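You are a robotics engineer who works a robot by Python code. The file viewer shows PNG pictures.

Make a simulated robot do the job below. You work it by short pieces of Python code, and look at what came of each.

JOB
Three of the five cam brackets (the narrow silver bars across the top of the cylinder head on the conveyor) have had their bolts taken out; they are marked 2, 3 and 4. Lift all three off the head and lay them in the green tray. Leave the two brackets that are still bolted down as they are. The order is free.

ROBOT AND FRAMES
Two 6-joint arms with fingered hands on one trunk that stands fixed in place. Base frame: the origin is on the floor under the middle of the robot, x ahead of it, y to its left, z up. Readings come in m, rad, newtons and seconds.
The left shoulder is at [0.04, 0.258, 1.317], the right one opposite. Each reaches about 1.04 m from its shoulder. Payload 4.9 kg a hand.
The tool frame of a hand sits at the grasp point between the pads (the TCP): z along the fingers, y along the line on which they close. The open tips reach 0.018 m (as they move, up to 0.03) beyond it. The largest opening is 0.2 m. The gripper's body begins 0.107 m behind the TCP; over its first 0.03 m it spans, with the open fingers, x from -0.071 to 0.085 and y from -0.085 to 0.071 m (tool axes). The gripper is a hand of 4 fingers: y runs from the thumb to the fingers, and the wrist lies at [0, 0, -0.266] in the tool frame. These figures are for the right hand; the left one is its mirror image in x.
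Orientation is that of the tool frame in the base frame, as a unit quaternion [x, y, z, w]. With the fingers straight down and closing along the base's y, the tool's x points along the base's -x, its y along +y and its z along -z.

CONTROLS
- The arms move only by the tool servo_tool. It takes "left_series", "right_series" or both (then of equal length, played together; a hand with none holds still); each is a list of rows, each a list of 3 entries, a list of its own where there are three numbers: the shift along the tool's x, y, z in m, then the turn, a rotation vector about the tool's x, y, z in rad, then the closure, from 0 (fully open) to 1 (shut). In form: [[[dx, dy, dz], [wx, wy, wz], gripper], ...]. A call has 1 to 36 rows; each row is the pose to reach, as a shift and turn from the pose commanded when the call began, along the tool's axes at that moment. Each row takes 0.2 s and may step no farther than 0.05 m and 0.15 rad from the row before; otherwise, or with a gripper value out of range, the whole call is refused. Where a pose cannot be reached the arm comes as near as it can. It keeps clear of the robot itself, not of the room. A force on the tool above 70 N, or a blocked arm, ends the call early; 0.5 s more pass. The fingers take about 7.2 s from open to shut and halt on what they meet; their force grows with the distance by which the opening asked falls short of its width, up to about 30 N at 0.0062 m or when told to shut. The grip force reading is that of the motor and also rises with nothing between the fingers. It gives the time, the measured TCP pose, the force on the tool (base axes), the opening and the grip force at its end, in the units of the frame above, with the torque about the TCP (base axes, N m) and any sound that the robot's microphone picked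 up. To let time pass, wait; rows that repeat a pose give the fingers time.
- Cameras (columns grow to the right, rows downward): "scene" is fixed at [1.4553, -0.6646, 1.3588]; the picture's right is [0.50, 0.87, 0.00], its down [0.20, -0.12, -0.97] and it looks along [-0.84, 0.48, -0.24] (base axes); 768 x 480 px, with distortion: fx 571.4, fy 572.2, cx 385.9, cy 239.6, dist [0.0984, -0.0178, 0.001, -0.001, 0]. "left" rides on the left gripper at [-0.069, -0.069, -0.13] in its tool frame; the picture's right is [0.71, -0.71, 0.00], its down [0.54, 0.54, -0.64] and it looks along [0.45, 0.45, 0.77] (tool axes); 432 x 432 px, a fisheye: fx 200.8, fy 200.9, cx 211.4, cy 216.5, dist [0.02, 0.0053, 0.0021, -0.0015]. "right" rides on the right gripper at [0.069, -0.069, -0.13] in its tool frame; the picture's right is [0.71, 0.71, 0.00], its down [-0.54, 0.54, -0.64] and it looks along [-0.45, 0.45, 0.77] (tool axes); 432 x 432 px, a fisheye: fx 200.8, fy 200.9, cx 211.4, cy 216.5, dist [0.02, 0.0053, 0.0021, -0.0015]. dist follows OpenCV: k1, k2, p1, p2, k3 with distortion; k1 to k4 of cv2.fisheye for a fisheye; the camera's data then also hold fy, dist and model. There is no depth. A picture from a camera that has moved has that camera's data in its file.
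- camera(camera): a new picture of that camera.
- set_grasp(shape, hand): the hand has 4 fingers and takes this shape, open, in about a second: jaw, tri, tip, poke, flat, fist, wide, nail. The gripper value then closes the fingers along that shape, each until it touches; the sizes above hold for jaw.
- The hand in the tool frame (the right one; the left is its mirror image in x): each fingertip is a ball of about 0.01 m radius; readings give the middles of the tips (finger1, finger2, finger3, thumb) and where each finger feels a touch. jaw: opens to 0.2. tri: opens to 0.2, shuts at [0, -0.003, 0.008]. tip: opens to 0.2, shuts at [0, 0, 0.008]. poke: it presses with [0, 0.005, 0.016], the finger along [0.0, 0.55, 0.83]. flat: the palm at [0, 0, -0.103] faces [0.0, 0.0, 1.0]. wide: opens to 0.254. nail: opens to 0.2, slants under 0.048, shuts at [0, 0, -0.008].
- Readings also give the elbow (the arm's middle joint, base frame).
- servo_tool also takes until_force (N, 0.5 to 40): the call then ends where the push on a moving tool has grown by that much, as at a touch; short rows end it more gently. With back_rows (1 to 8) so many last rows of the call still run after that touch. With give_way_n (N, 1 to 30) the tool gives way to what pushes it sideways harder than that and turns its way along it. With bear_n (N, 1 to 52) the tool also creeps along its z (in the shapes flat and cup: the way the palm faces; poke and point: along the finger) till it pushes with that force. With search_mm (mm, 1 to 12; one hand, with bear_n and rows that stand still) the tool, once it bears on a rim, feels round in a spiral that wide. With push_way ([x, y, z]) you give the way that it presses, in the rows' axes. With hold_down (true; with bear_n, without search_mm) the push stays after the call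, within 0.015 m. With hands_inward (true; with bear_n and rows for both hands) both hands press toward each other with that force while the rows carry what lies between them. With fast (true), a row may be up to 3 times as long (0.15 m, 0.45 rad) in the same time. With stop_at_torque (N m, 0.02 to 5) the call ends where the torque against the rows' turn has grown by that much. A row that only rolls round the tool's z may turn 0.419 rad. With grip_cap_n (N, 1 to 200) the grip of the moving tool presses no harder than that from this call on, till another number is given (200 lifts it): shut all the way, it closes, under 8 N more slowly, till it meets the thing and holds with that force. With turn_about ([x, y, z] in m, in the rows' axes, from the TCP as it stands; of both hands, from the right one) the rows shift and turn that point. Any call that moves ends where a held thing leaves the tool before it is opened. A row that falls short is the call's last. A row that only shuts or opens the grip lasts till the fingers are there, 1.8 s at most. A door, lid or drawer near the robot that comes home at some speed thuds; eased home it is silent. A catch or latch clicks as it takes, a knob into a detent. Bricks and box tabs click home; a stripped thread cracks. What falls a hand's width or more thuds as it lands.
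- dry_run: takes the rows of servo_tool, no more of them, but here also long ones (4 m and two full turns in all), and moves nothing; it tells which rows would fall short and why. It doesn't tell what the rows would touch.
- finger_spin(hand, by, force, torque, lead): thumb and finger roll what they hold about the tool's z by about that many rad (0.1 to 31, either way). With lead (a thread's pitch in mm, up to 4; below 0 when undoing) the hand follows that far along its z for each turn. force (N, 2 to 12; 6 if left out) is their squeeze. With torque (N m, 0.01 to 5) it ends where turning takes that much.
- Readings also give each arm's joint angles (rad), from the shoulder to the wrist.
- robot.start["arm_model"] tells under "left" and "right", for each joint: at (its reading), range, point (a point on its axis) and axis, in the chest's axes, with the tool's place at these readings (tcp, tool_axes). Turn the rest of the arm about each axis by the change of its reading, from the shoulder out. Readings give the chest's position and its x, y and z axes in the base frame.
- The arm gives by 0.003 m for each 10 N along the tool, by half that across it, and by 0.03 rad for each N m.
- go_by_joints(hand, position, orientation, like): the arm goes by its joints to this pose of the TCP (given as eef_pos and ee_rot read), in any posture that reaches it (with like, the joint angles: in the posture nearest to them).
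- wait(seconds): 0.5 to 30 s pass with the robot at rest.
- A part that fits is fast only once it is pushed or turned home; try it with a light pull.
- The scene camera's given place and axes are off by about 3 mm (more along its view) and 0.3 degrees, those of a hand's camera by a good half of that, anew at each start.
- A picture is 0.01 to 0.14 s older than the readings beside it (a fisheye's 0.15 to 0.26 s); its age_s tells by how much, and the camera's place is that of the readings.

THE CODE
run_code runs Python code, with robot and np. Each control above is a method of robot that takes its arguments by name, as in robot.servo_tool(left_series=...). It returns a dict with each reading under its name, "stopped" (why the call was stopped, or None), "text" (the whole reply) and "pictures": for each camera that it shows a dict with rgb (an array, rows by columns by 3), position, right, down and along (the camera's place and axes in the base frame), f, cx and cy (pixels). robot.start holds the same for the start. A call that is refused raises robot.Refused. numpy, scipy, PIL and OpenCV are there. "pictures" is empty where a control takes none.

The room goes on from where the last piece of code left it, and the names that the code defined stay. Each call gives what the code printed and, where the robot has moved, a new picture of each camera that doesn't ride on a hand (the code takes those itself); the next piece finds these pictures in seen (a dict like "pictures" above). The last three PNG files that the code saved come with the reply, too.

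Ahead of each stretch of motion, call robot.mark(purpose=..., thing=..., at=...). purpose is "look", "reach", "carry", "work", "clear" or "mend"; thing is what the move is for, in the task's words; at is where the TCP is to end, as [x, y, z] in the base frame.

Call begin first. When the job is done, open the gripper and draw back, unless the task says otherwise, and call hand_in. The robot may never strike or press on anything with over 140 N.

Request:
begin()

```text
The code runs in /workdir/runs/start0.
time_s: 0.0
left_eef_pos: [0.3288, 0.3645, 1.2536]
left_ee_rot: [-0.001, 1.0, 0.001, -0.001]
left_ft_force: [0.1, 0.8, -0.1]
left_torque: [-0.01, -0.01, 0.0]
left_grip_width: 0.1997
left_finger_force: 0.1
left_shape: jaw
left_fingertips: [[-0.1098, -0.0004, 0.0075], [0.0007, 0.1098, 0.0076], [0.1107, 0.0003, 0.0082], [-0.0008, -0.1097, 0.0085]]
left_joint angles: [0.417, 2.143, 0.0, 2.323, -1.463, 1.852, -1.546]
left_elbow: [-0.0108, 0.5714, 1.5146]
right_eef_pos: [0.4606, -0.5231, 1.2531]
right_ee_rot: [0.21, 0.978, 0.0, 0.0]
right_ft_force: [0.1, -0.2, 0.1]
right_torque: [0.03, -0.01, 0.0]
right_grip_width: 0.2001
right_finger_force: 0.0
right_shape: jaw
right_fingertips: [[0.1085, 0.0003, 0.0077], [0.0, 0.1093, 0.0085], [-0.1095, 0.0, 0.008], [0.0002, -0.11, 0.0086]]
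right_joint angles: [0.045, 2.176, 0.0, 1.78, -1.534, 1.806, 1.602]
right_elbow: [0.0621, -0.5671, 1.5307]
chest position: [-0.0005, -0.0003, 1.3162]
chest axes: [[1.0, 0.0, 0.0], [0.0, 1.0, 0.0], [0.0, 0.0, 1.0]]
at 0 s; pictures: scene
```

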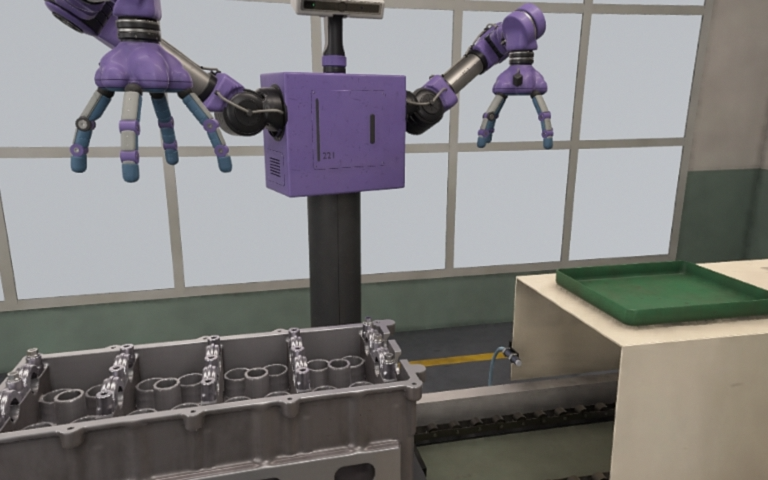

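```python
from PIL import Image
import cv2
print(robot.start.keys())
print(robot.start['arm_model'])
P={}
for c in ['scene','left','right']:
    r=robot.camera(camera=c)
    p=r['pictures'][c]; P[c]=p
    print(c,{k:v for k,v in p.items() if k!='rgb'})
    im=Image.fromarray(p['rgb']); im=im.resize((im.width*2,im.height*2),Image.LANCZOS); im.save(c+'.png')
```

```text
dict_keys(['stopped', 'text', 'time_s', 'left_eef_pos', 'left_ee_rot', 'left_ft_force', 'left_torque', 'left_grip_width', 'left_finger_force', 'left_shape', 'left_fingertips', 'left_joint angles', 'left_elbow', 'right_eef_pos', 'right_ee_rot', 'right_ft_force', 'right_torque', 'right_grip_width', 'right_finger_force', 'right_shape', 'right_fingertips', 'right_joint angles', 'right_elbow', 'chest position', 'chest axes', 'pictures', 'arm_model'])
{'left': {'at': [0.41713, 2.14414, 0.0, 2.32251, -1.46346, 1.8511, -1.54566], 'range': [[-1.15192, 2.96706], [-0.40143, 2.56563], [0.0, 0.0], [0.03491, 2.51327], [-2.86234, 2.86234], [-2.86234, 2.86234], [-3.00197, 3.00197]], 'point': [[0.04, 0.1816, 0.0], [0.04, 0.2581, 0.0], [0.0154, 0.3521, 0.0555], [-0.012, 0.5716, 0.1983], [0.1073, 0.5187, 0.2138], [0.3286, 0.3634, 0.2023], [0.3286, 0.3634, 0.1473]], 'axis': [[0.0, -1.0, 0.0], [0.9142, 0.0, 0.4052], [0.0, 0.0, 0.0], [0.3404, 0.5424, -0.7681], [-0.8179, 0.5737, 0.0427], [0.0218, 0.8657, 0.5002], [-0.0001, 0.0, 1.0]], 'slides': [False, False, False, False, False, False, False], 'tcp': [0.3286, 0.3634, -0.0634], 'tool_axes': [[-1.0, 0.0001, -0.0001], [0.0001, 1.0, 0.0], [0.0001, 0.0, -1.0]]}, 'right': {'at': [0.04485, 2.17555, 0.0, 1.78093, -1.53432, 1.80711, 1.60134], 'range': [[-1.15192, 2.96706], [-0.40143, 2.56563], [0.0, 0.0], [0.03491, 2.51327], [-2.86234, 2.86234], [-2.86234, 2.86234], [-3.00197, 3.00197]],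 'point': [[0.04, -0.1817, 0.0], [0.04, -0.2581, 0.0], [0.0372, -0.3502, 0.0636], [0.0632, -0.5651, 0.2134], [0.1943, -0.5696, 0.2224], [0.46, -0.5232, 0.2023], [0.46, -0.5232, 0.1473]], 'axis': [[0.0, -1.0, 0.0], [-0.999, 0.0, -0.0449], [0.0, 0.0, 0.0], [-0.0369, 0.5686, 0.8218], [0.9824, 0.1715, -0.0746], [0.3315, 0.8, -0.5002], [0.0, 0.0, -1.0]], 'slides': [False, False, False, False, False, False, False], 'tcp': [0.46, -0.5232, -0.0634], 'tool_axes': [[-0.9117, 0.4109, 0.0], [0.4109, 0.9117, 0.0], [0.0, 0.0, -1.0]]}}
scene {'position': array([ 1.4553, -0.6646,  1.3588]), 'right': array([0.498 , 0.8672, 0.    ]), 'down': array([ 0.204 , -0.1172, -0.9719]), 'along': array([-0.8428,  0.4841, -0.2352]), 'f': 571.4, 'cx': 385.9, 'cy': 239.6, 'fy': 572.2, 'dist': array([ 0.0984, -0.0178,  0.001 , -0.001 ,  0.    ]), 'model': 'radial', 'age_s': 0.037}
left {'position': array([0.398 , 0.2937, 1.3854]), 'right': array([-0.7073, -0.7069,  0.0013]), 'down': array([-0.5413,  0.5427,  0.6422]), 'along': array([-0.4546,  0.4535, -0.7666]), 'f': 200.8, 'cx': 211.4, 'cy': 216.5, 'fy': 200.9, 'dist': array([ 0.02  ,  0.0053,  0.0021, -0.0015]), 'model': 'fisheye', 'age_s': 0.155}
right {'position': array([ 0.3694, -0.5577,  1.3839]), 'right': array([-0.3551,  0.9348, -0.0016]), 'down': array([0.7157, 0.273 , 0.6428]), 'along': array([ 0.6014,  0.2272, -0.766 ]), 'f': 200.8, 'cx': 211.4, 'cy': 216.5, 'fy': 200.9, 'dist': array([ 0.02  ,  0.0053,  0.0021, -0.0015]), 'model': 'fisheye', 'age_s': 0.197}
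at 0 s; pictures: scene.png, left.png, right.png
```

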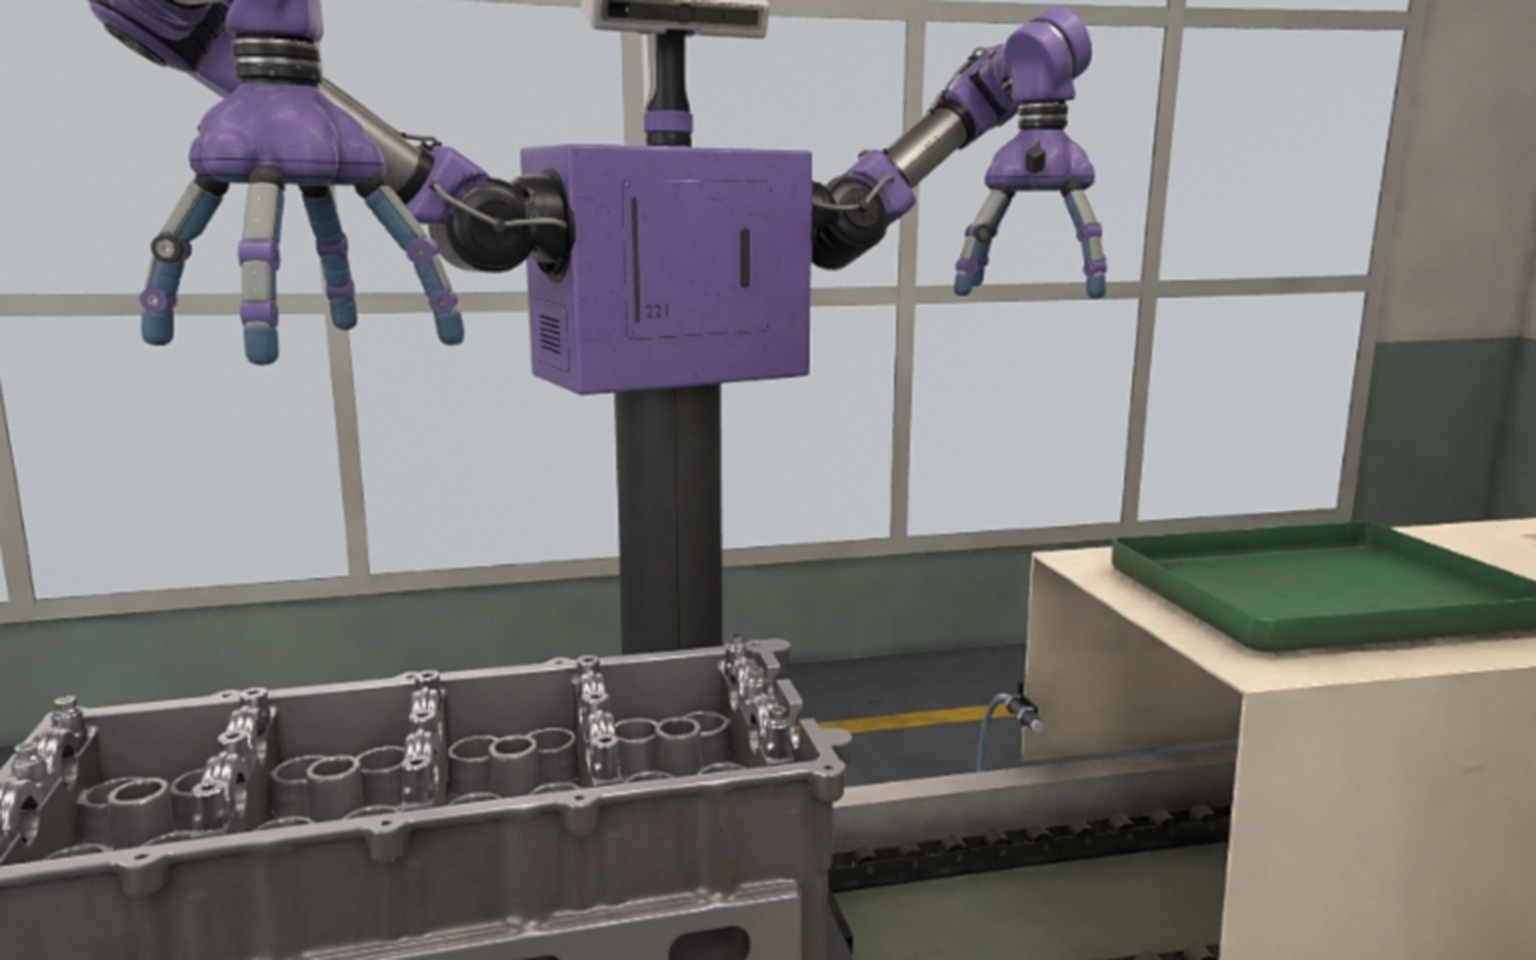

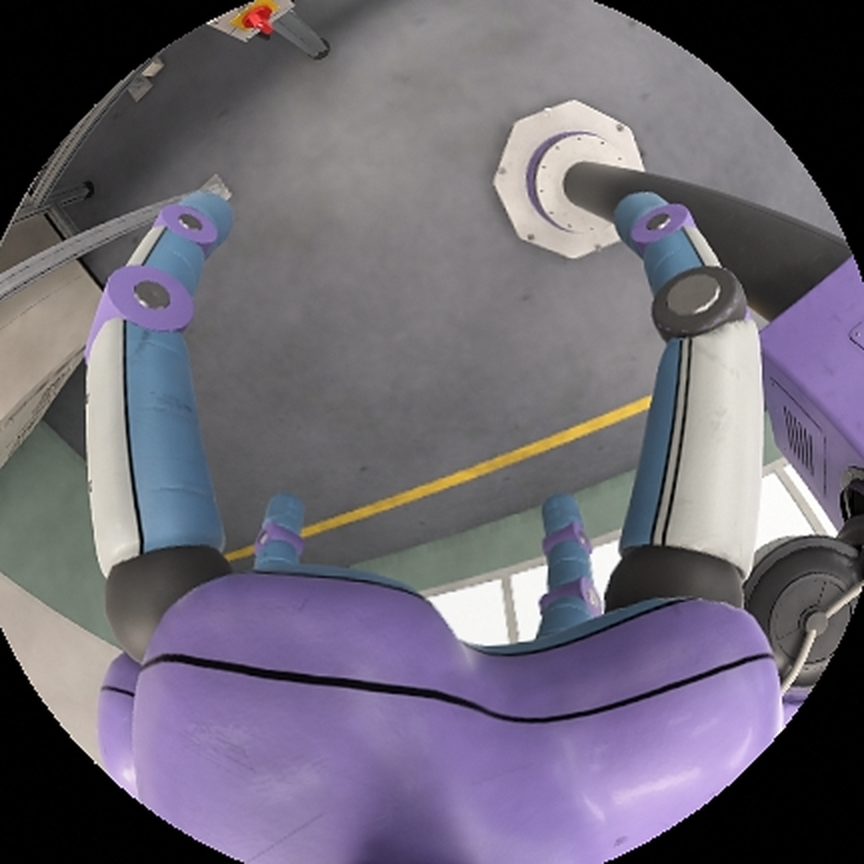

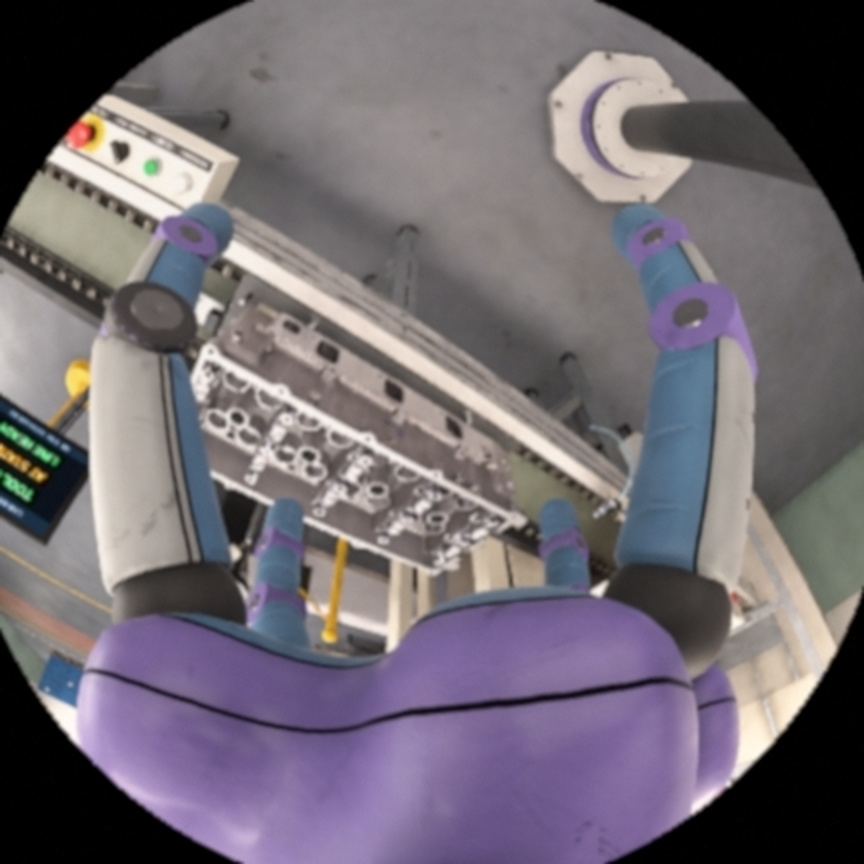

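```python
from scipy.spatial.transform import Rotation as R
def grab(c,n=6):
    acc=None
    for i in range(n):
        p=robot.camera(camera=c)['pictures'][c]
        a=p['rgb'].astype(np.float32); acc=a if acc is None else acc+a
    p=dict(p); p['rgb']=np.clip(acc/n,0,255).astype(np.uint8); return p
def Kof(p): return np.array([[p['f'],0,p['cx']],[0,p['fy'],p['cy']],[0,0,1.]])
def Rof(p):
    M=np.stack([p['right'],p['down'],p['along']],1); u,s,vt=np.linalg.svd(M); return u@vt
def ray(p,uv):
    uv=np.array(uv,float).reshape(-1,1,2)
    if p['model']=='fisheye': n=cv2.fisheye.undistortPoints(uv,Kof(p),np.array(p['dist'],float))
    else: n=cv2.undistortPoints(uv,Kof(p),np.array(p['dist'],float))
    n=n.reshape(-1,2); d=np.c_[n,np.ones(len(n))]@Rof(p).T
    d/=np.linalg.norm(d,axis=1,keepdims=True)
    return d[0] if len(d)==1 else d
def proj(p,X):
    X=np.array(X,float).reshape(-1,3); c=(X-p['position'])@Rof(p)
    if p['model']=='fisheye':
        r=np.hypot(c[:,0],c[:,1]); th=np.arctan2(r,c[:,2]); k=p['dist']
        td=th*(1+k[0]*th**2+k[1]*th**4+k[2]*th**6+k[3]*th**8); s=td/np.maximum(r,1e-12)
        return np.c_[p['f']*c[:,0]*s+p['cx'],p['fy']*c[:,1]*s+p['cy']]
    return cv2.projectPoints(c,np.zeros(3),np.zeros(3),Kof(p),np.array(p['dist'],float))[0].reshape(-1,2)
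def onz(p,uv,z):
    d=ray(p,uv); return p['position']+d*(z-p['position'][2])/d[2]
def tri(obs):
    A=np.zeros((3,3));b=np.zeros(3)
    for p,uv in obs:
        d=ray(p,uv);M=np.eye(3)-np.outer(d,d);A+=M;b+=M@p['position']
    X=np.linalg.solve(A,b)
    return X,[np.round(proj(p,X)[0]-np.array(uv),1) for p,uv in obs]
def crop(p,x0,y0,x1,y1,s,name,grid=20,pts=None):
    im=p['rgb'][y0:y1,x0:x1]
    im=cv2.resize(im,None,fx=s,fy=s,interpolation=cv2.INTER_CUBIC).copy()
    if grid:
        for x in range((x0//grid+1)*grid,x1,grid):
            X=int((x-x0+.5)*s); cv2.line(im,(X,0),(X,8),(255,255,0),1); cv2.putText(im,str(x),(X-12,20),0,0.4,(255,255,0),1)
        for y in range((y0//grid+1)*grid,y1,grid):
            Y=int((y-y0+.5)*s); cv2.line(im,(0,Y),(8,Y),(255,255,0),1); cv2.putText(im,str(y),(10,Y+4),0,0.4,(255,255,0),1)
    if pts is not None:
        for u,v in pts: cv2.drawMarker(im,(int((u-x0+.5)*s),int((v-y0+.5)*s)),(255,0,0),cv2.MARKER_CROSS,9,1)
    Image.fromarray(im).save(name)
S0=grab('scene',8); R0=grab('right',8)
crop(S0,0,300,230,480,6,'a.png'); crop(S0,200,300,440,480,6,'b.png'); crop(R0,85,140,285,300,6,'c.png')
```

```text
at 0 s; pictures: a.png, b.png, c.png
```

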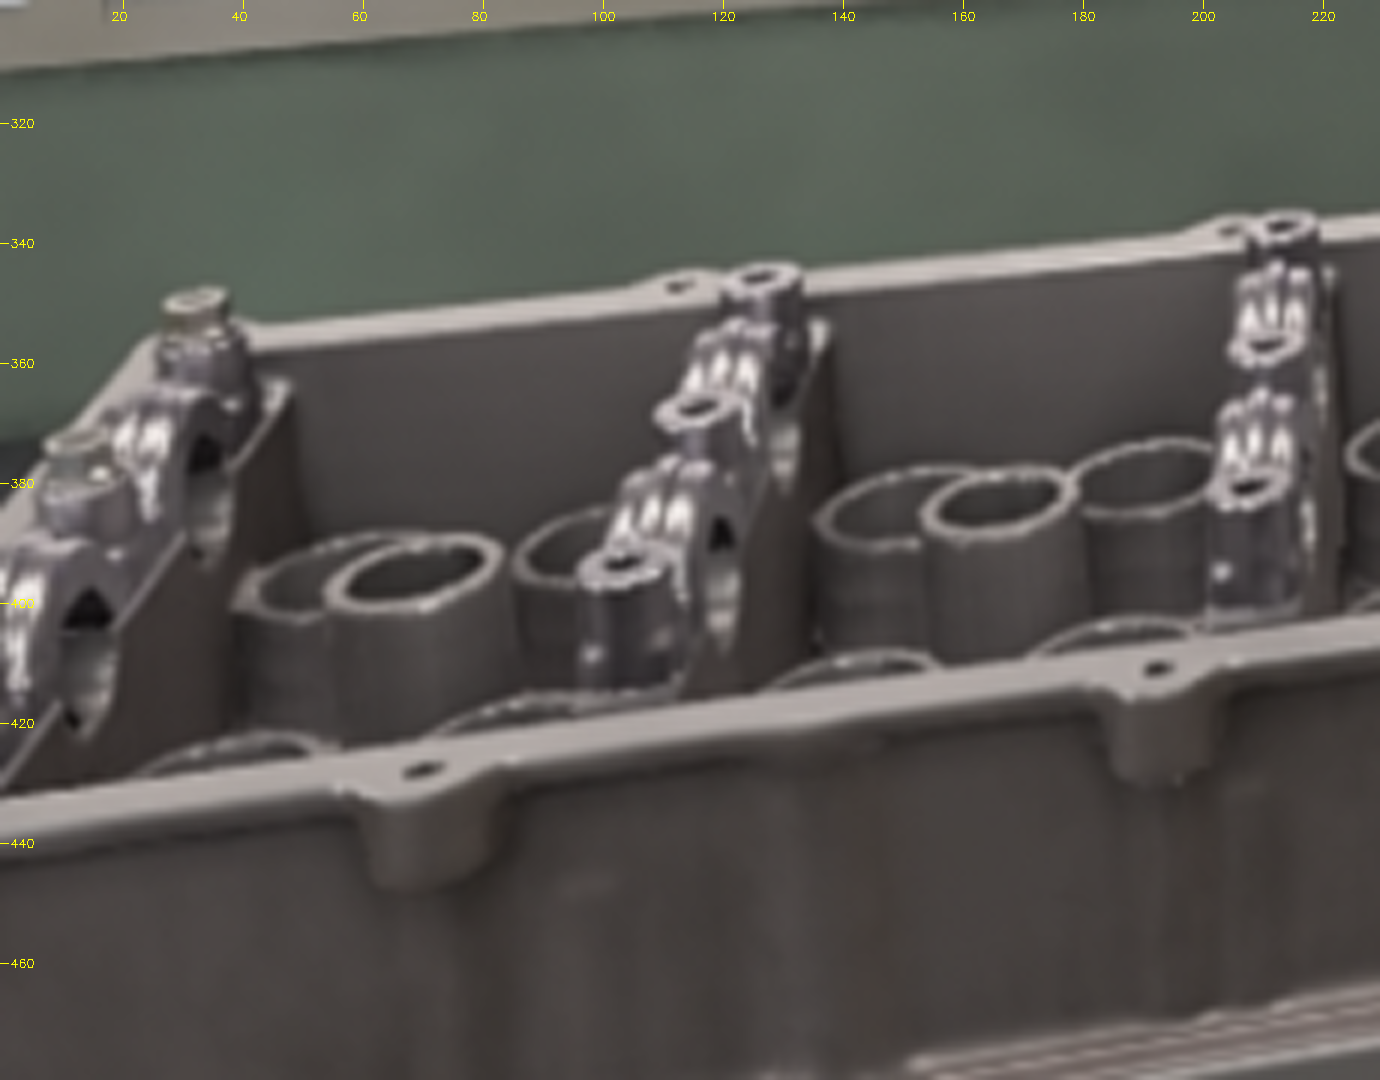

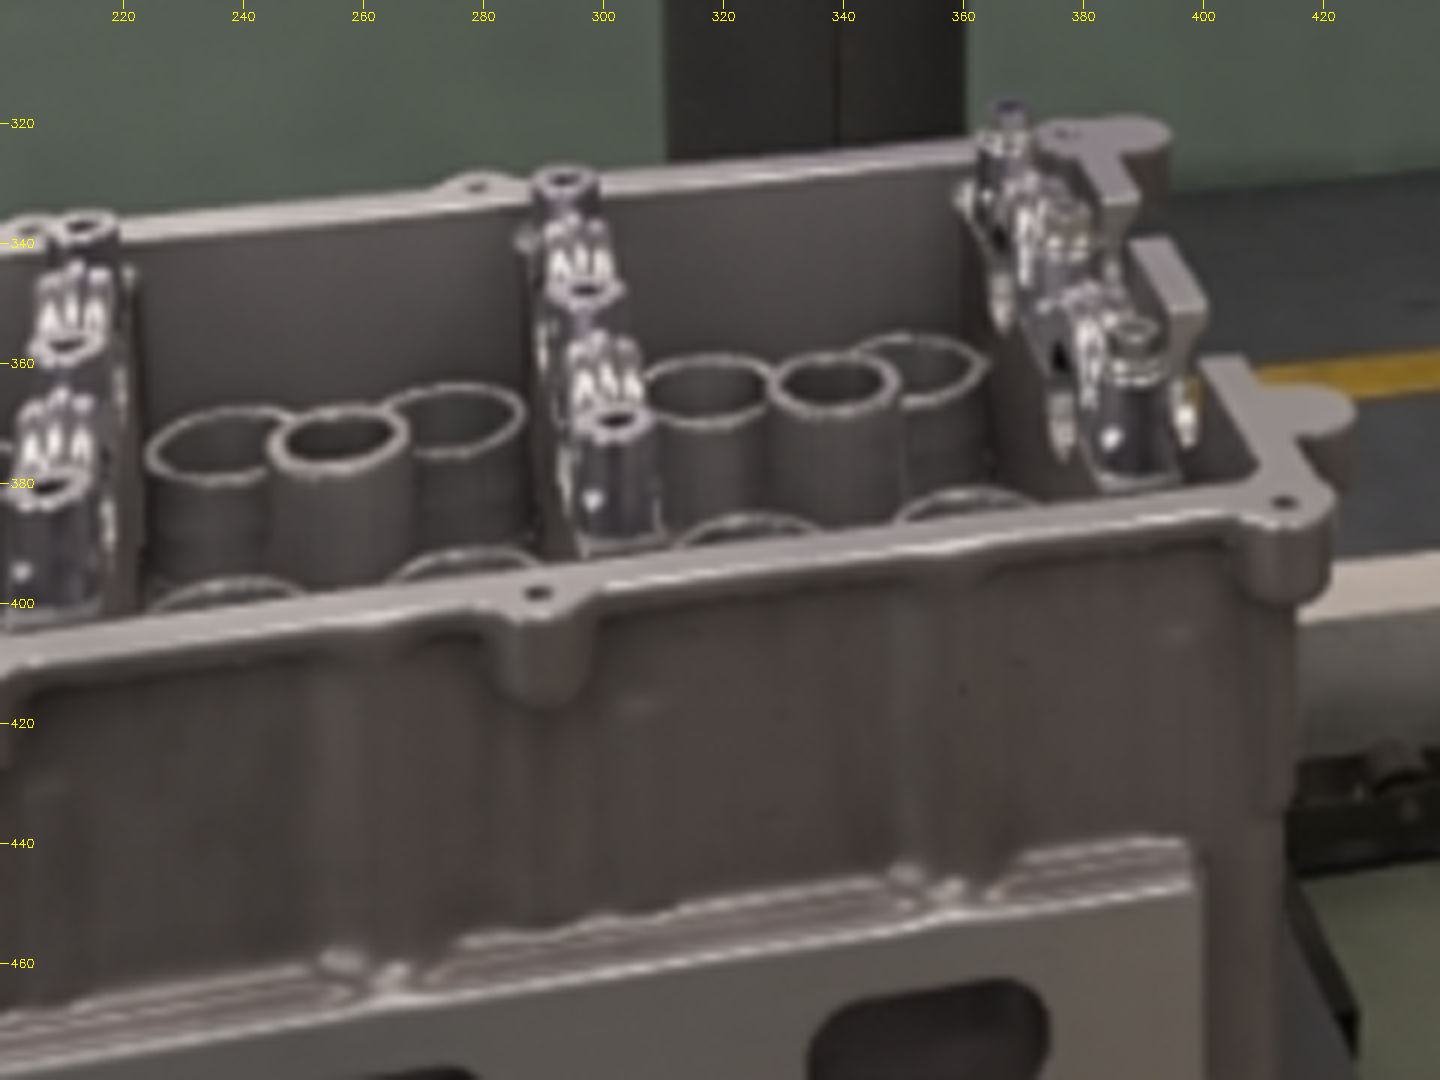

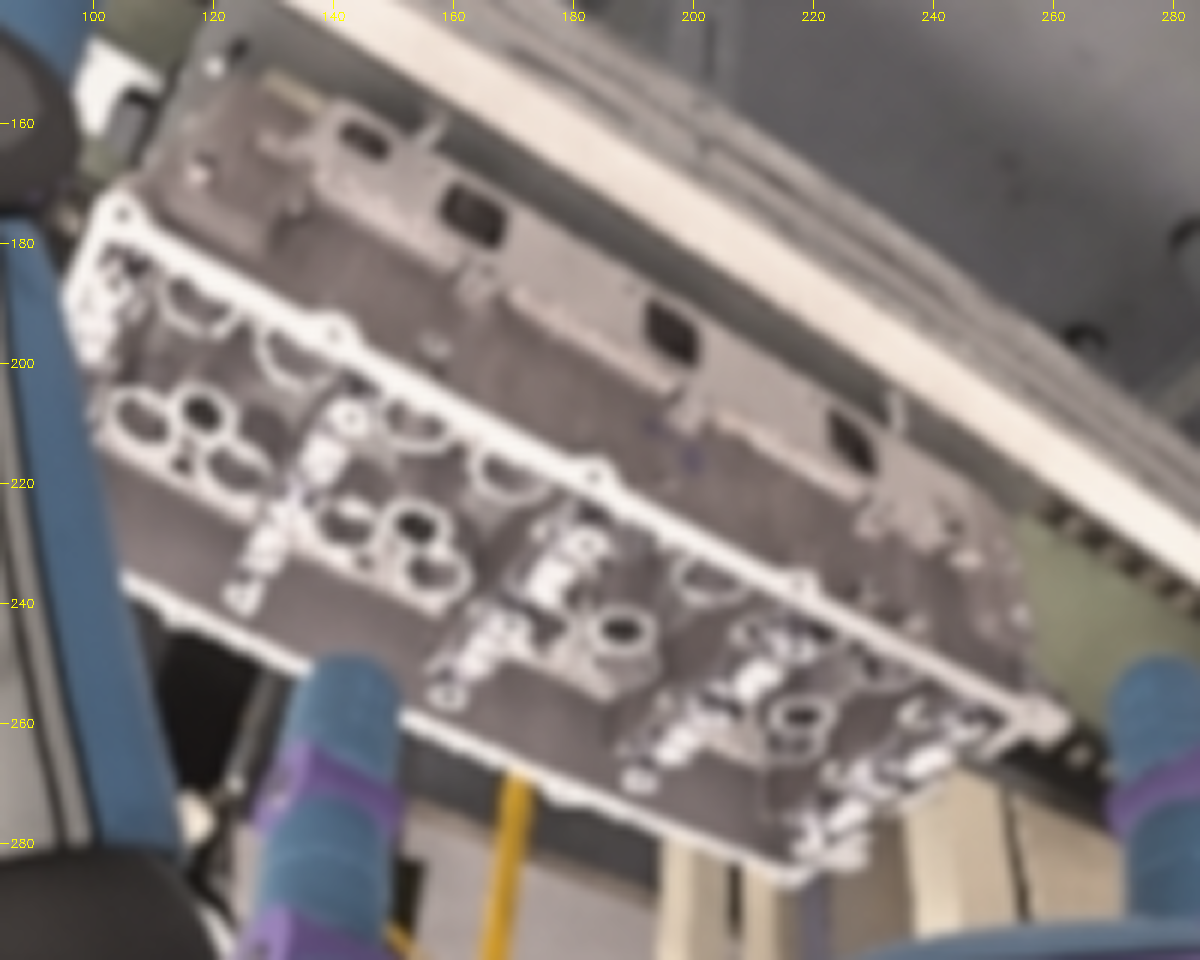

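```python
pairs={'A0':((126,345.7),(143,209)),'A2':((103,393.5),(125,238)),'B0':((213,337.2),(182,230)),'B2':((207.3,380.6),(159,255)),
'C0':((293.5,329.3),(216,247)),'C2':((302,369.4),(191,269.5)),'r1':((112.5,347.2),(140,195)),'r2':((204.5,338),(183.5,219)),'r3':((279,330.7),(217.5,237)),
't1':((69,394.5),(118,208.5)),'t2':((166.5,383.5),(153.5,227)),'t3':((256,372.5),(188,244.3)),'t4':((338.5,363.5),(218,259))}
np.set_printoptions(precision=4,suppress=True,linewidth=160)
T={}
for k,(a,b) in pairs.items():
    X,e=tri([(S0,a),(R0,b)]);T[k]=X;print(k,X,e)
crop(S0,490,230,768,400,5,'a.png')
```

```text
A0 [ 0.6698 -0.606   1.0444] [array([-0.6,  0.1]), array([0.3, 0.1])]
A2 [ 0.7877 -0.6414  1.0417] [array([-0.6,  0.1]), array([0.2, 0.1])]
B0 [ 0.7007 -0.5049  1.0439] [array([-1.6,  0.6]), array([0.8, 0.4])]
B2 [ 0.8194 -0.5399  1.0422] [array([-2. ,  0.7]), array([0.7, 0.4])]
C0 [ 0.7316 -0.4039  1.0426] [array([-2.9,  2.1]), array([1.5, 1.2])]
C2 [ 0.8516 -0.4372  1.0424] [array([-2.1,  1.4]), array([0.8, 0.6])]
r1 [ 0.6417 -0.6199  1.0349] [array([-0.6,  0. ]), array([0.3, 0.1])]
r2 [ 0.6742 -0.5101  1.0344] [array([-1.1,  0.4]), array([0.6, 0.3])]
r3 [ 0.7027 -0.4132  1.0337] [array([-1.5,  1. ]), array([0.8, 0.6])]
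t1 [ 0.716  -0.6733  1.0166] [array([-0.9,  0. ]), array([0.3, 0.1])]
t2 [ 0.7457 -0.5733  1.0151] [array([-1.9,  0.5]), array([0.8, 0.3])]
t3 [ 0.776  -0.4706  1.0151] [array([-1.7,  0.9]), array([0.7, 0.5])]
t4 [ 0.808  -0.3685  1.015 ] [array([-1.6,  1.3]), array([0.7, 0.6])]
at 0 s; pictures: a.png
```

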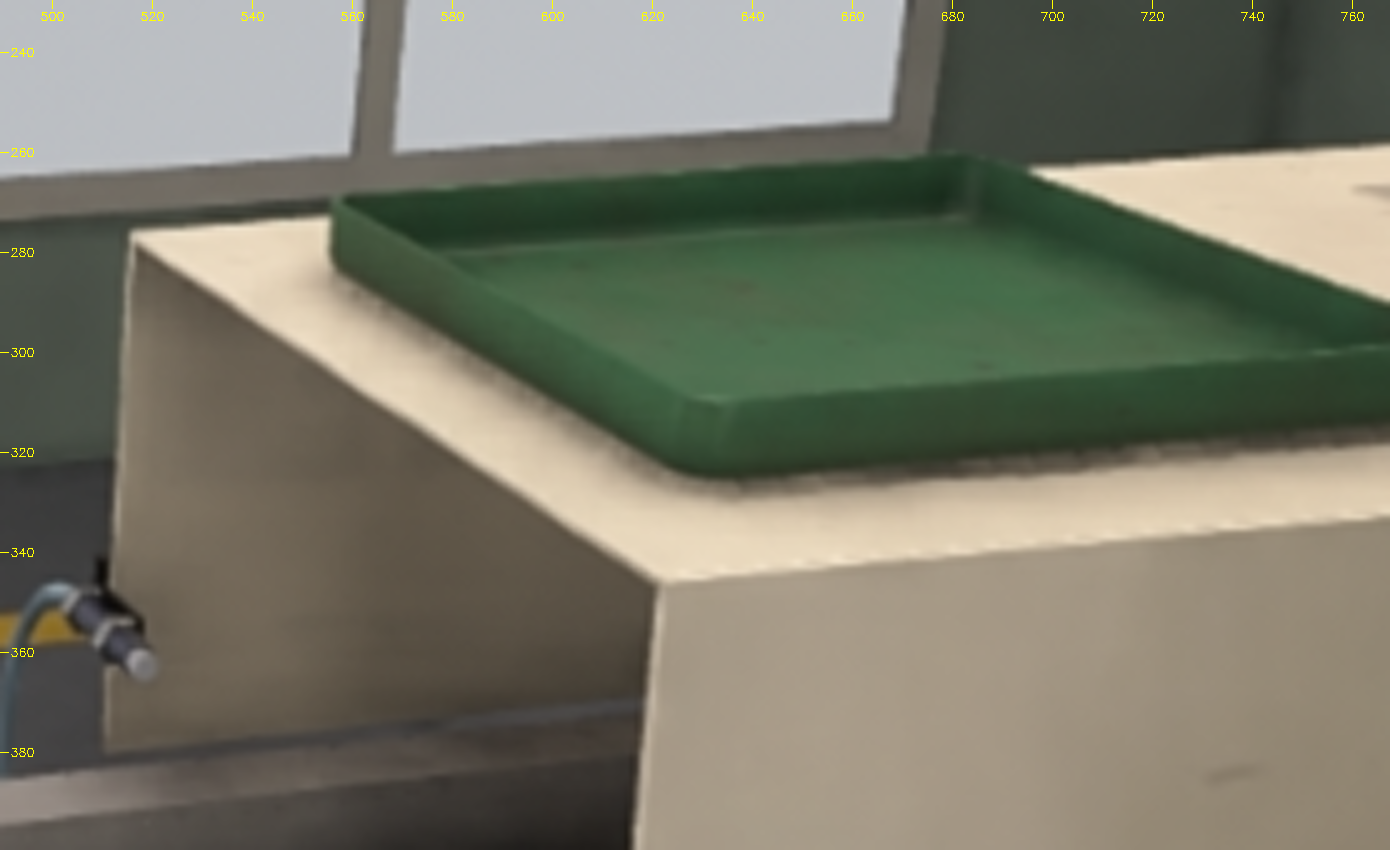

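```python
L0=grab('left',6)
for z in [1.0,1.03,1.06,1.09,1.12]:
    print(z,[onz(S0,uv,z) for uv in [(516,276),(621,346),(557,283),(630,325)]])
pts=[proj(R0,onz(S0,(516,276),z))[0] for z in np.arange(0.98,1.16,0.02)]
crop(R0,270,190,432,400,5,'a.png',pts=pts)
pts=[proj(L0,onz(S0,(516,276),z))[0] for z in np.arange(0.98,1.16,0.02)]
print(pts)
crop(L0,0,0,180,260,4,'b.png',pts=pts)
```

```text
1.0 [array([0.5882, 0.1494, 1.    ]), array([0.9298, 0.0427, 1.    ]), array([0.6642, 0.1884, 1.    ]), array([0.8813, 0.1251, 1.    ])]
1.03 [array([0.6607, 0.0814, 1.03  ]), array([ 0.9737, -0.0164,  1.03  ]), array([0.7304, 0.1171, 1.03  ]), array([0.9293, 0.0591, 1.03  ])]
1.06 [array([0.7332, 0.0133, 1.06  ]), array([ 1.0176, -0.0756,  1.06  ]), array([0.7965, 0.0457, 1.06  ]), array([ 0.9773, -0.007 ,  1.06  ])]
1.09 [array([ 0.8057, -0.0548,  1.09  ]), array([ 1.0616, -0.1347,  1.09  ]), array([ 0.8627, -0.0256,  1.09  ]), array([ 1.0253, -0.073 ,  1.09  ])]
1.12 [array([ 0.8782, -0.1228,  1.12  ]), array([ 1.1055, -0.1939,  1.12  ]), array([ 0.9288, -0.0969,  1.12  ]), array([ 1.0733, -0.139 ,  1.12  ])]
[array([193.4894, -10.0993]), array([191.3343, -44.4019]), array([189.3826, -76.5814]), array([ 187.755 , -104.7312]), array([ 186.5355, -127.3941]), array([ 185.7561, -143.8252]), array([ 185.4008, -153.996 ]), array([ 185.421 , -158.4079]), array([ 185.7527, -157.8542])]
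at 0 s; pictures: a.png, b.png
```

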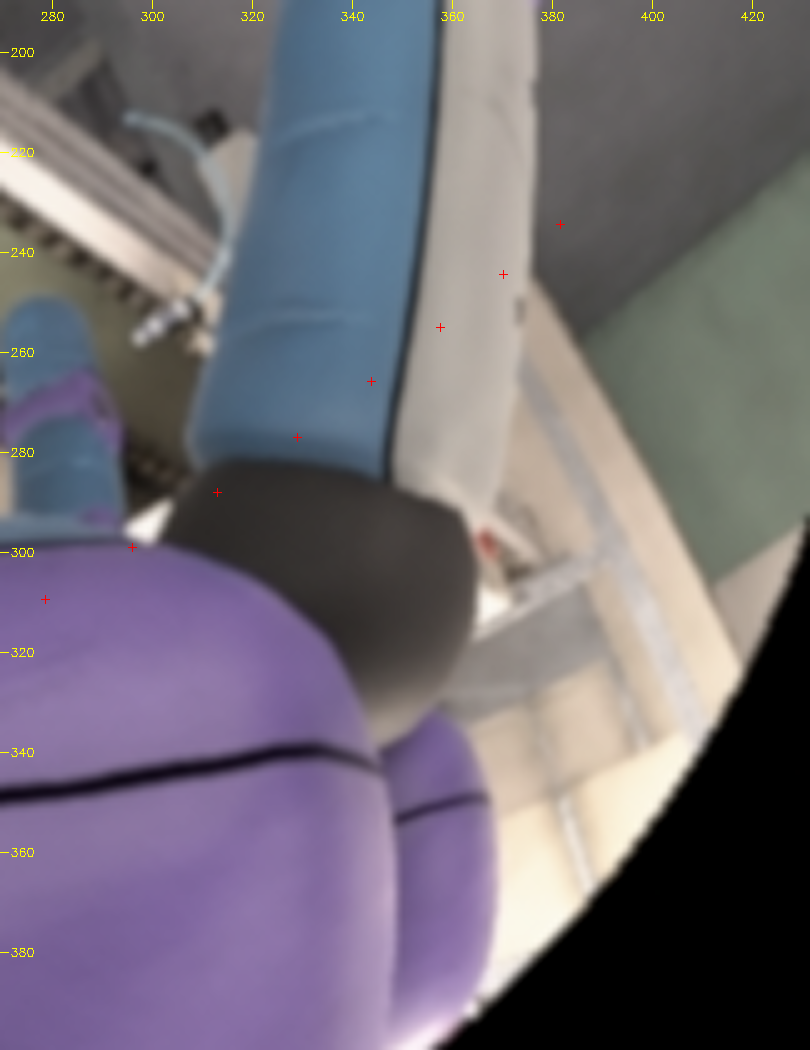

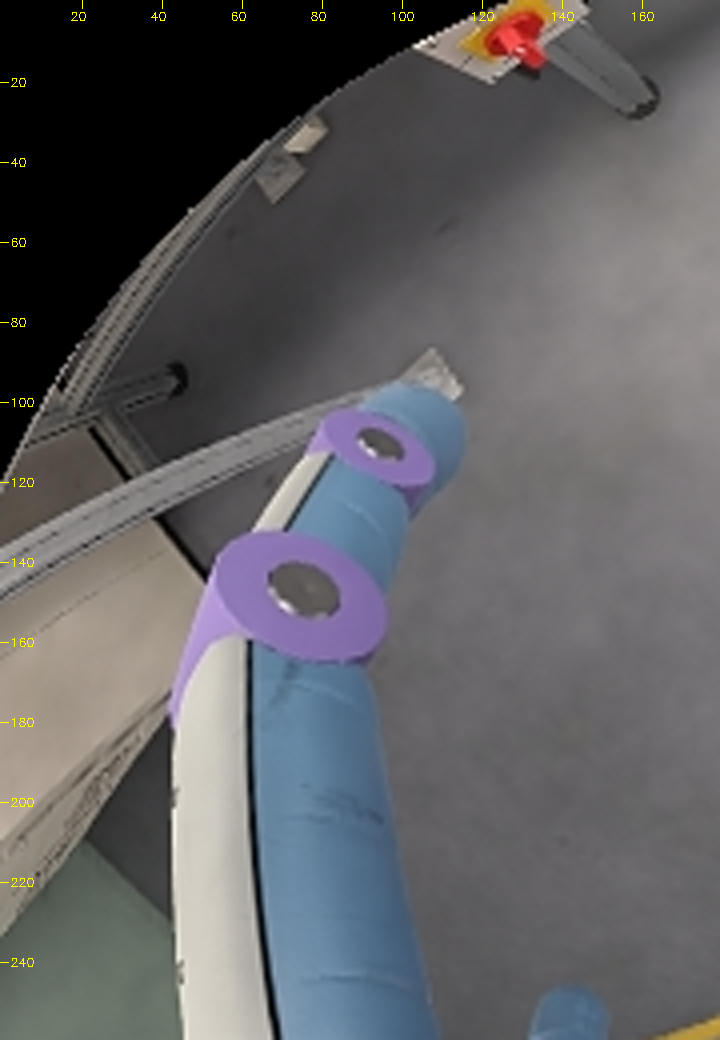

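```python
def vert(p1,uv1,p2,uv2):
    d1=ray(p1,uv1);d2=ray(p2,uv2)
    t=np.linalg.solve(np.c_[d1[:2],-d2[:2]],(p2['position']-p1['position'])[:2])
    return p1['position']+t[0]*d1,p2['position']+t[1]*d2
for uv in [(309.5,221),(312,228),(314,233)]:
    print(vert(S0,(516,276),R0,uv))
print(tri([(S0,(518,362.5)),(R0,(297.5,257))]))
crop(R0,280,195,340,275,12,'a.png',grid=10)
AM=robot.start['arm_model']; CH=np.array(robot.start['chest position'])
def fk(q,h='right'):
    m=AM[h]; Rm=np.eye(3); t=np.zeros(3); pts=[]
    for i in range(7):
        a=np.array(m['axis'][i]); p=np.array(m['point'][i]); pts.append(Rm@p+t+CH)
        if np.linalg.norm(a)<.5: continue
        Ri=R.from_rotvec(a/np.linalg.norm(a)*(q[i]-m['at'][i])).as_matrix()
        t=t+Rm@(p-Ri@p); Rm=Rm@Ri
    return Rm@np.array(m['tcp'])+t+CH, Rm@np.array(m['tool_axes']).T, pts
q0=np.array(robot.start['right_joint angles'])
print(fk(q0)[:2], R.from_quat(robot.start['right_ee_rot']).as_matrix())
for e in [0.035,0.2,0.4,0.6,0.8,1.0,1.2]:
    q=q0.copy();q[3]=e;pp=fk(q)[2];print(e,np.linalg.norm(pp[5]-pp[1]))
```

```text
(array([0.7167, 0.0287, 1.0532]), array([0.7167, 0.0287, 0.7786]))
(array([0.7198, 0.0258, 1.0545]), array([0.7198, 0.0258, 0.821 ]))
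(array([0.7212, 0.0245, 1.055 ]), array([0.7212, 0.0245, 0.8501]))
(array([ 0.7985, -0.0364,  0.9328]), [array([-1.1,  1.7]), array([0.5, 0.7])])
(array([ 0.4599, -0.5238,  1.2532]), array([[-0.9113,  0.4117,  0.0015],
       [ 0.4117,  0.9113, -0.0005],
       [-0.0016,  0.0002, -1.    ]])) [[-0.9119  0.4105  0.    ]
 [ 0.4105  0.9119  0.    ]
 [ 0.      0.     -1.    ]]
0.035 0.7720070254575009
0.2 0.7736746244014194
0.4 0.7686489551012241
0.6 0.7559511649806345
0.8 0.7357085372215557
1.0 0.7081240454373431
1.2 0.6734744182748983
at 0 s; pictures: a.png
```

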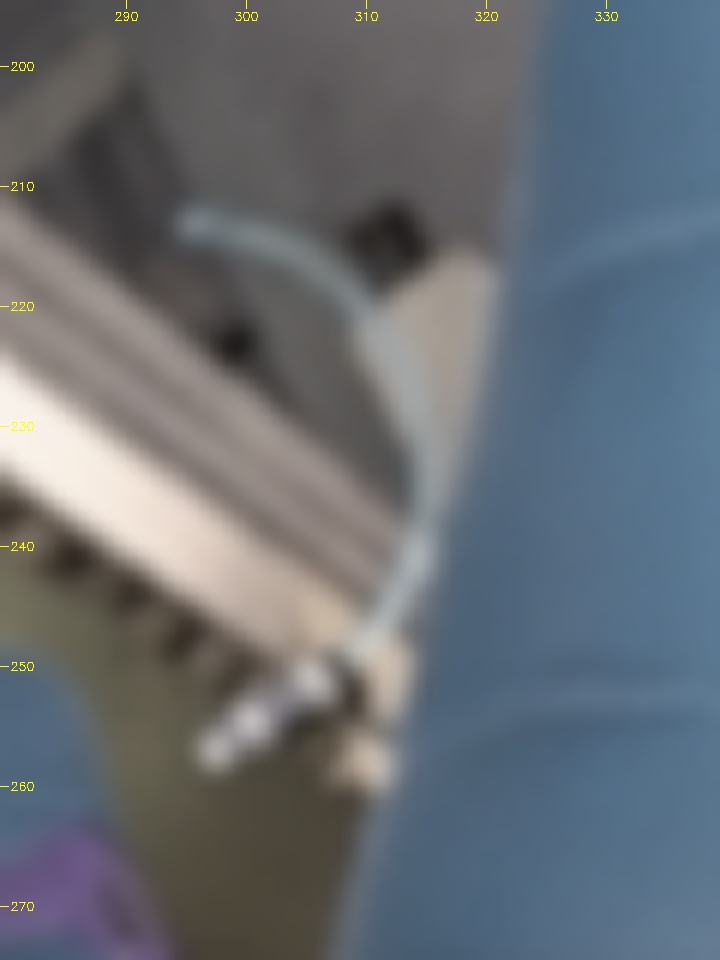

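```python
U=T['t4']-T['t1'];U[2]=0;U/=np.linalg.norm(U);V=np.array([U[1],-U[0],0]);Z=np.array([0,0,1.])
print(U,V,np.degrees(np.arctan2(V[1],V[0])))
zh=1.055
def uvz(X): return np.array([X@U,X@V,X[2]])
for uv in [(516,276),(621,346)]: print('hood',onz(S0,uv,zh),uvz(onz(S0,uv,zh)))
for uv in [(554,282),(627,326),(684,272)]: print('tray bottom',onz(S0,uv,zh),uvz(onz(S0,uv,zh)))
for h in [0.02,0.022,0.025]:
  for uv in [(554,268.5),(628,310),(685,260),(768,290),(768,299)]: print('tray top',h,onz(S0,uv,zh+h),uvz(onz(S0,uv,zh+h)))
for k in T: print(k,uvz(T[k]))
SH=np.array([0.0395,-0.2584,1.3162]);print(uvz(SH))
```

```text
[0.2889 0.9573 0.    ] [ 0.9573 -0.2889  0.    ] -16.79456493358631
hood [0.7211 0.0246 1.055 ] [0.2319 0.6832 1.055 ]
hood [ 1.0103 -0.0657  1.055 ] [0.229  0.9862 1.055 ]
tray bottom [0.779  0.0573 1.055 ] [0.28   0.7292 1.055 ]
tray bottom [ 0.9698 -0.0026  1.055 ] [0.2777 0.9292 1.055 ]
tray bottom [0.8475 0.3031 1.055 ] [0.535  0.7238 1.055 ]
tray top 0.02 [0.7682 0.0666 1.075 ] [0.2857 0.7162 1.075 ]
tray top 0.02 [0.9638 0.0044 1.075 ] [0.2827 0.9214 1.075 ]
tray top 0.02 [0.842  0.3104 1.075 ] [0.5405 0.7164 1.075 ]
tray top 0.02 [1.0043 0.2596 1.075 ] [0.5387 0.8865 1.075 ]
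tray top 0.02 [1.0269 0.217  1.075 ] [0.5045 0.9204 1.075 ]
tray top 0.022 [0.7731 0.0615 1.077 ] [0.2822 0.7223 1.077 ]
tray top 0.022 [ 0.9673 -0.0003  1.077 ] [0.2792 0.9261 1.077 ]
tray top 0.022 [0.8463 0.3036 1.077 ] [0.5351 0.7225 1.077 ]
tray top 0.022 [1.0075 0.2531 1.077 ] [0.5334 0.8914 1.077 ]
tray top 0.022 [1.0299 0.2108 1.077 ] [0.4994 0.9251 1.077 ]
tray top 0.025 [0.7803 0.0537 1.08  ] [0.2769 0.7315 1.08  ]
tray top 0.025 [ 0.9725 -0.0074  1.08  ] [0.2739 0.9331 1.08  ]
tray top 0.025 [0.8528 0.2932 1.08  ] [0.5271 0.7317 1.08  ]
tray top 0.025 [1.0123 0.2433 1.08  ] [0.5254 0.8988 1.08  ]
tray top 0.025 [1.0344 0.2015 1.08  ] [0.4918 0.9321 1.08  ]
A0 [-0.3867  0.8163  1.0444]
A2 [-0.3865  0.9395  1.0417]
B0 [-0.2809  0.8167  1.0439]
B2 [-0.2801  0.9405  1.0422]
C0 [-0.1753  0.8171  1.0426]
C2 [-0.1725  0.9416  1.0424]
r1 [-0.408   0.7935  1.0349]
r2 [-0.2935  0.7929  1.0344]
r3 [-0.1925  0.7922  1.0337]
t1 [-0.4377  0.88    1.0166]
t2 [-0.3334  0.8795  1.0151]
t3 [-0.2264  0.8789  1.0151]
t4 [-0.1193  0.88    1.015 ]
[-0.236   0.1125  1.3162]
at 0 s; pictures: none, as the robot has not moved
```

```python
p0=np.array(robot.start['right_eef_pos']);M0=R.from_quat(robot.start['right_ee_rot']).as_matrix()
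tips=np.array(robot.start['right_fingertips'])@M0.T+p0
pl=np.array(robot.start['left_eef_pos']);Ml=R.from_quat(robot.start['left_ee_rot']).as_matrix()
tl=np.array(robot.start['left_fingertips'])@Ml.T+pl
print(proj(S0,tips),proj(S0,tl))
crop(S0,55,10,250,195,6,'a.png',pts=proj(S0,tips))
crop(S0,460,40,570,160,8,'b.png',pts=proj(S0,tl))
crop(R0,0,0,432,432,3,'c.png',pts=proj(R0,tips),grid=40)
```

```text
[[171.8732 164.3645]
 [224.6484 171.7531]
 [130.9736 180.962 ]
 [ 79.1757 172.3427]] [[546.891  148.4667]
 [546.6649 143.6604]
 [487.0912 143.161 ]
 [481.5358 147.9413]]
at 0 s; pictures: a.png, b.png, c.png
```

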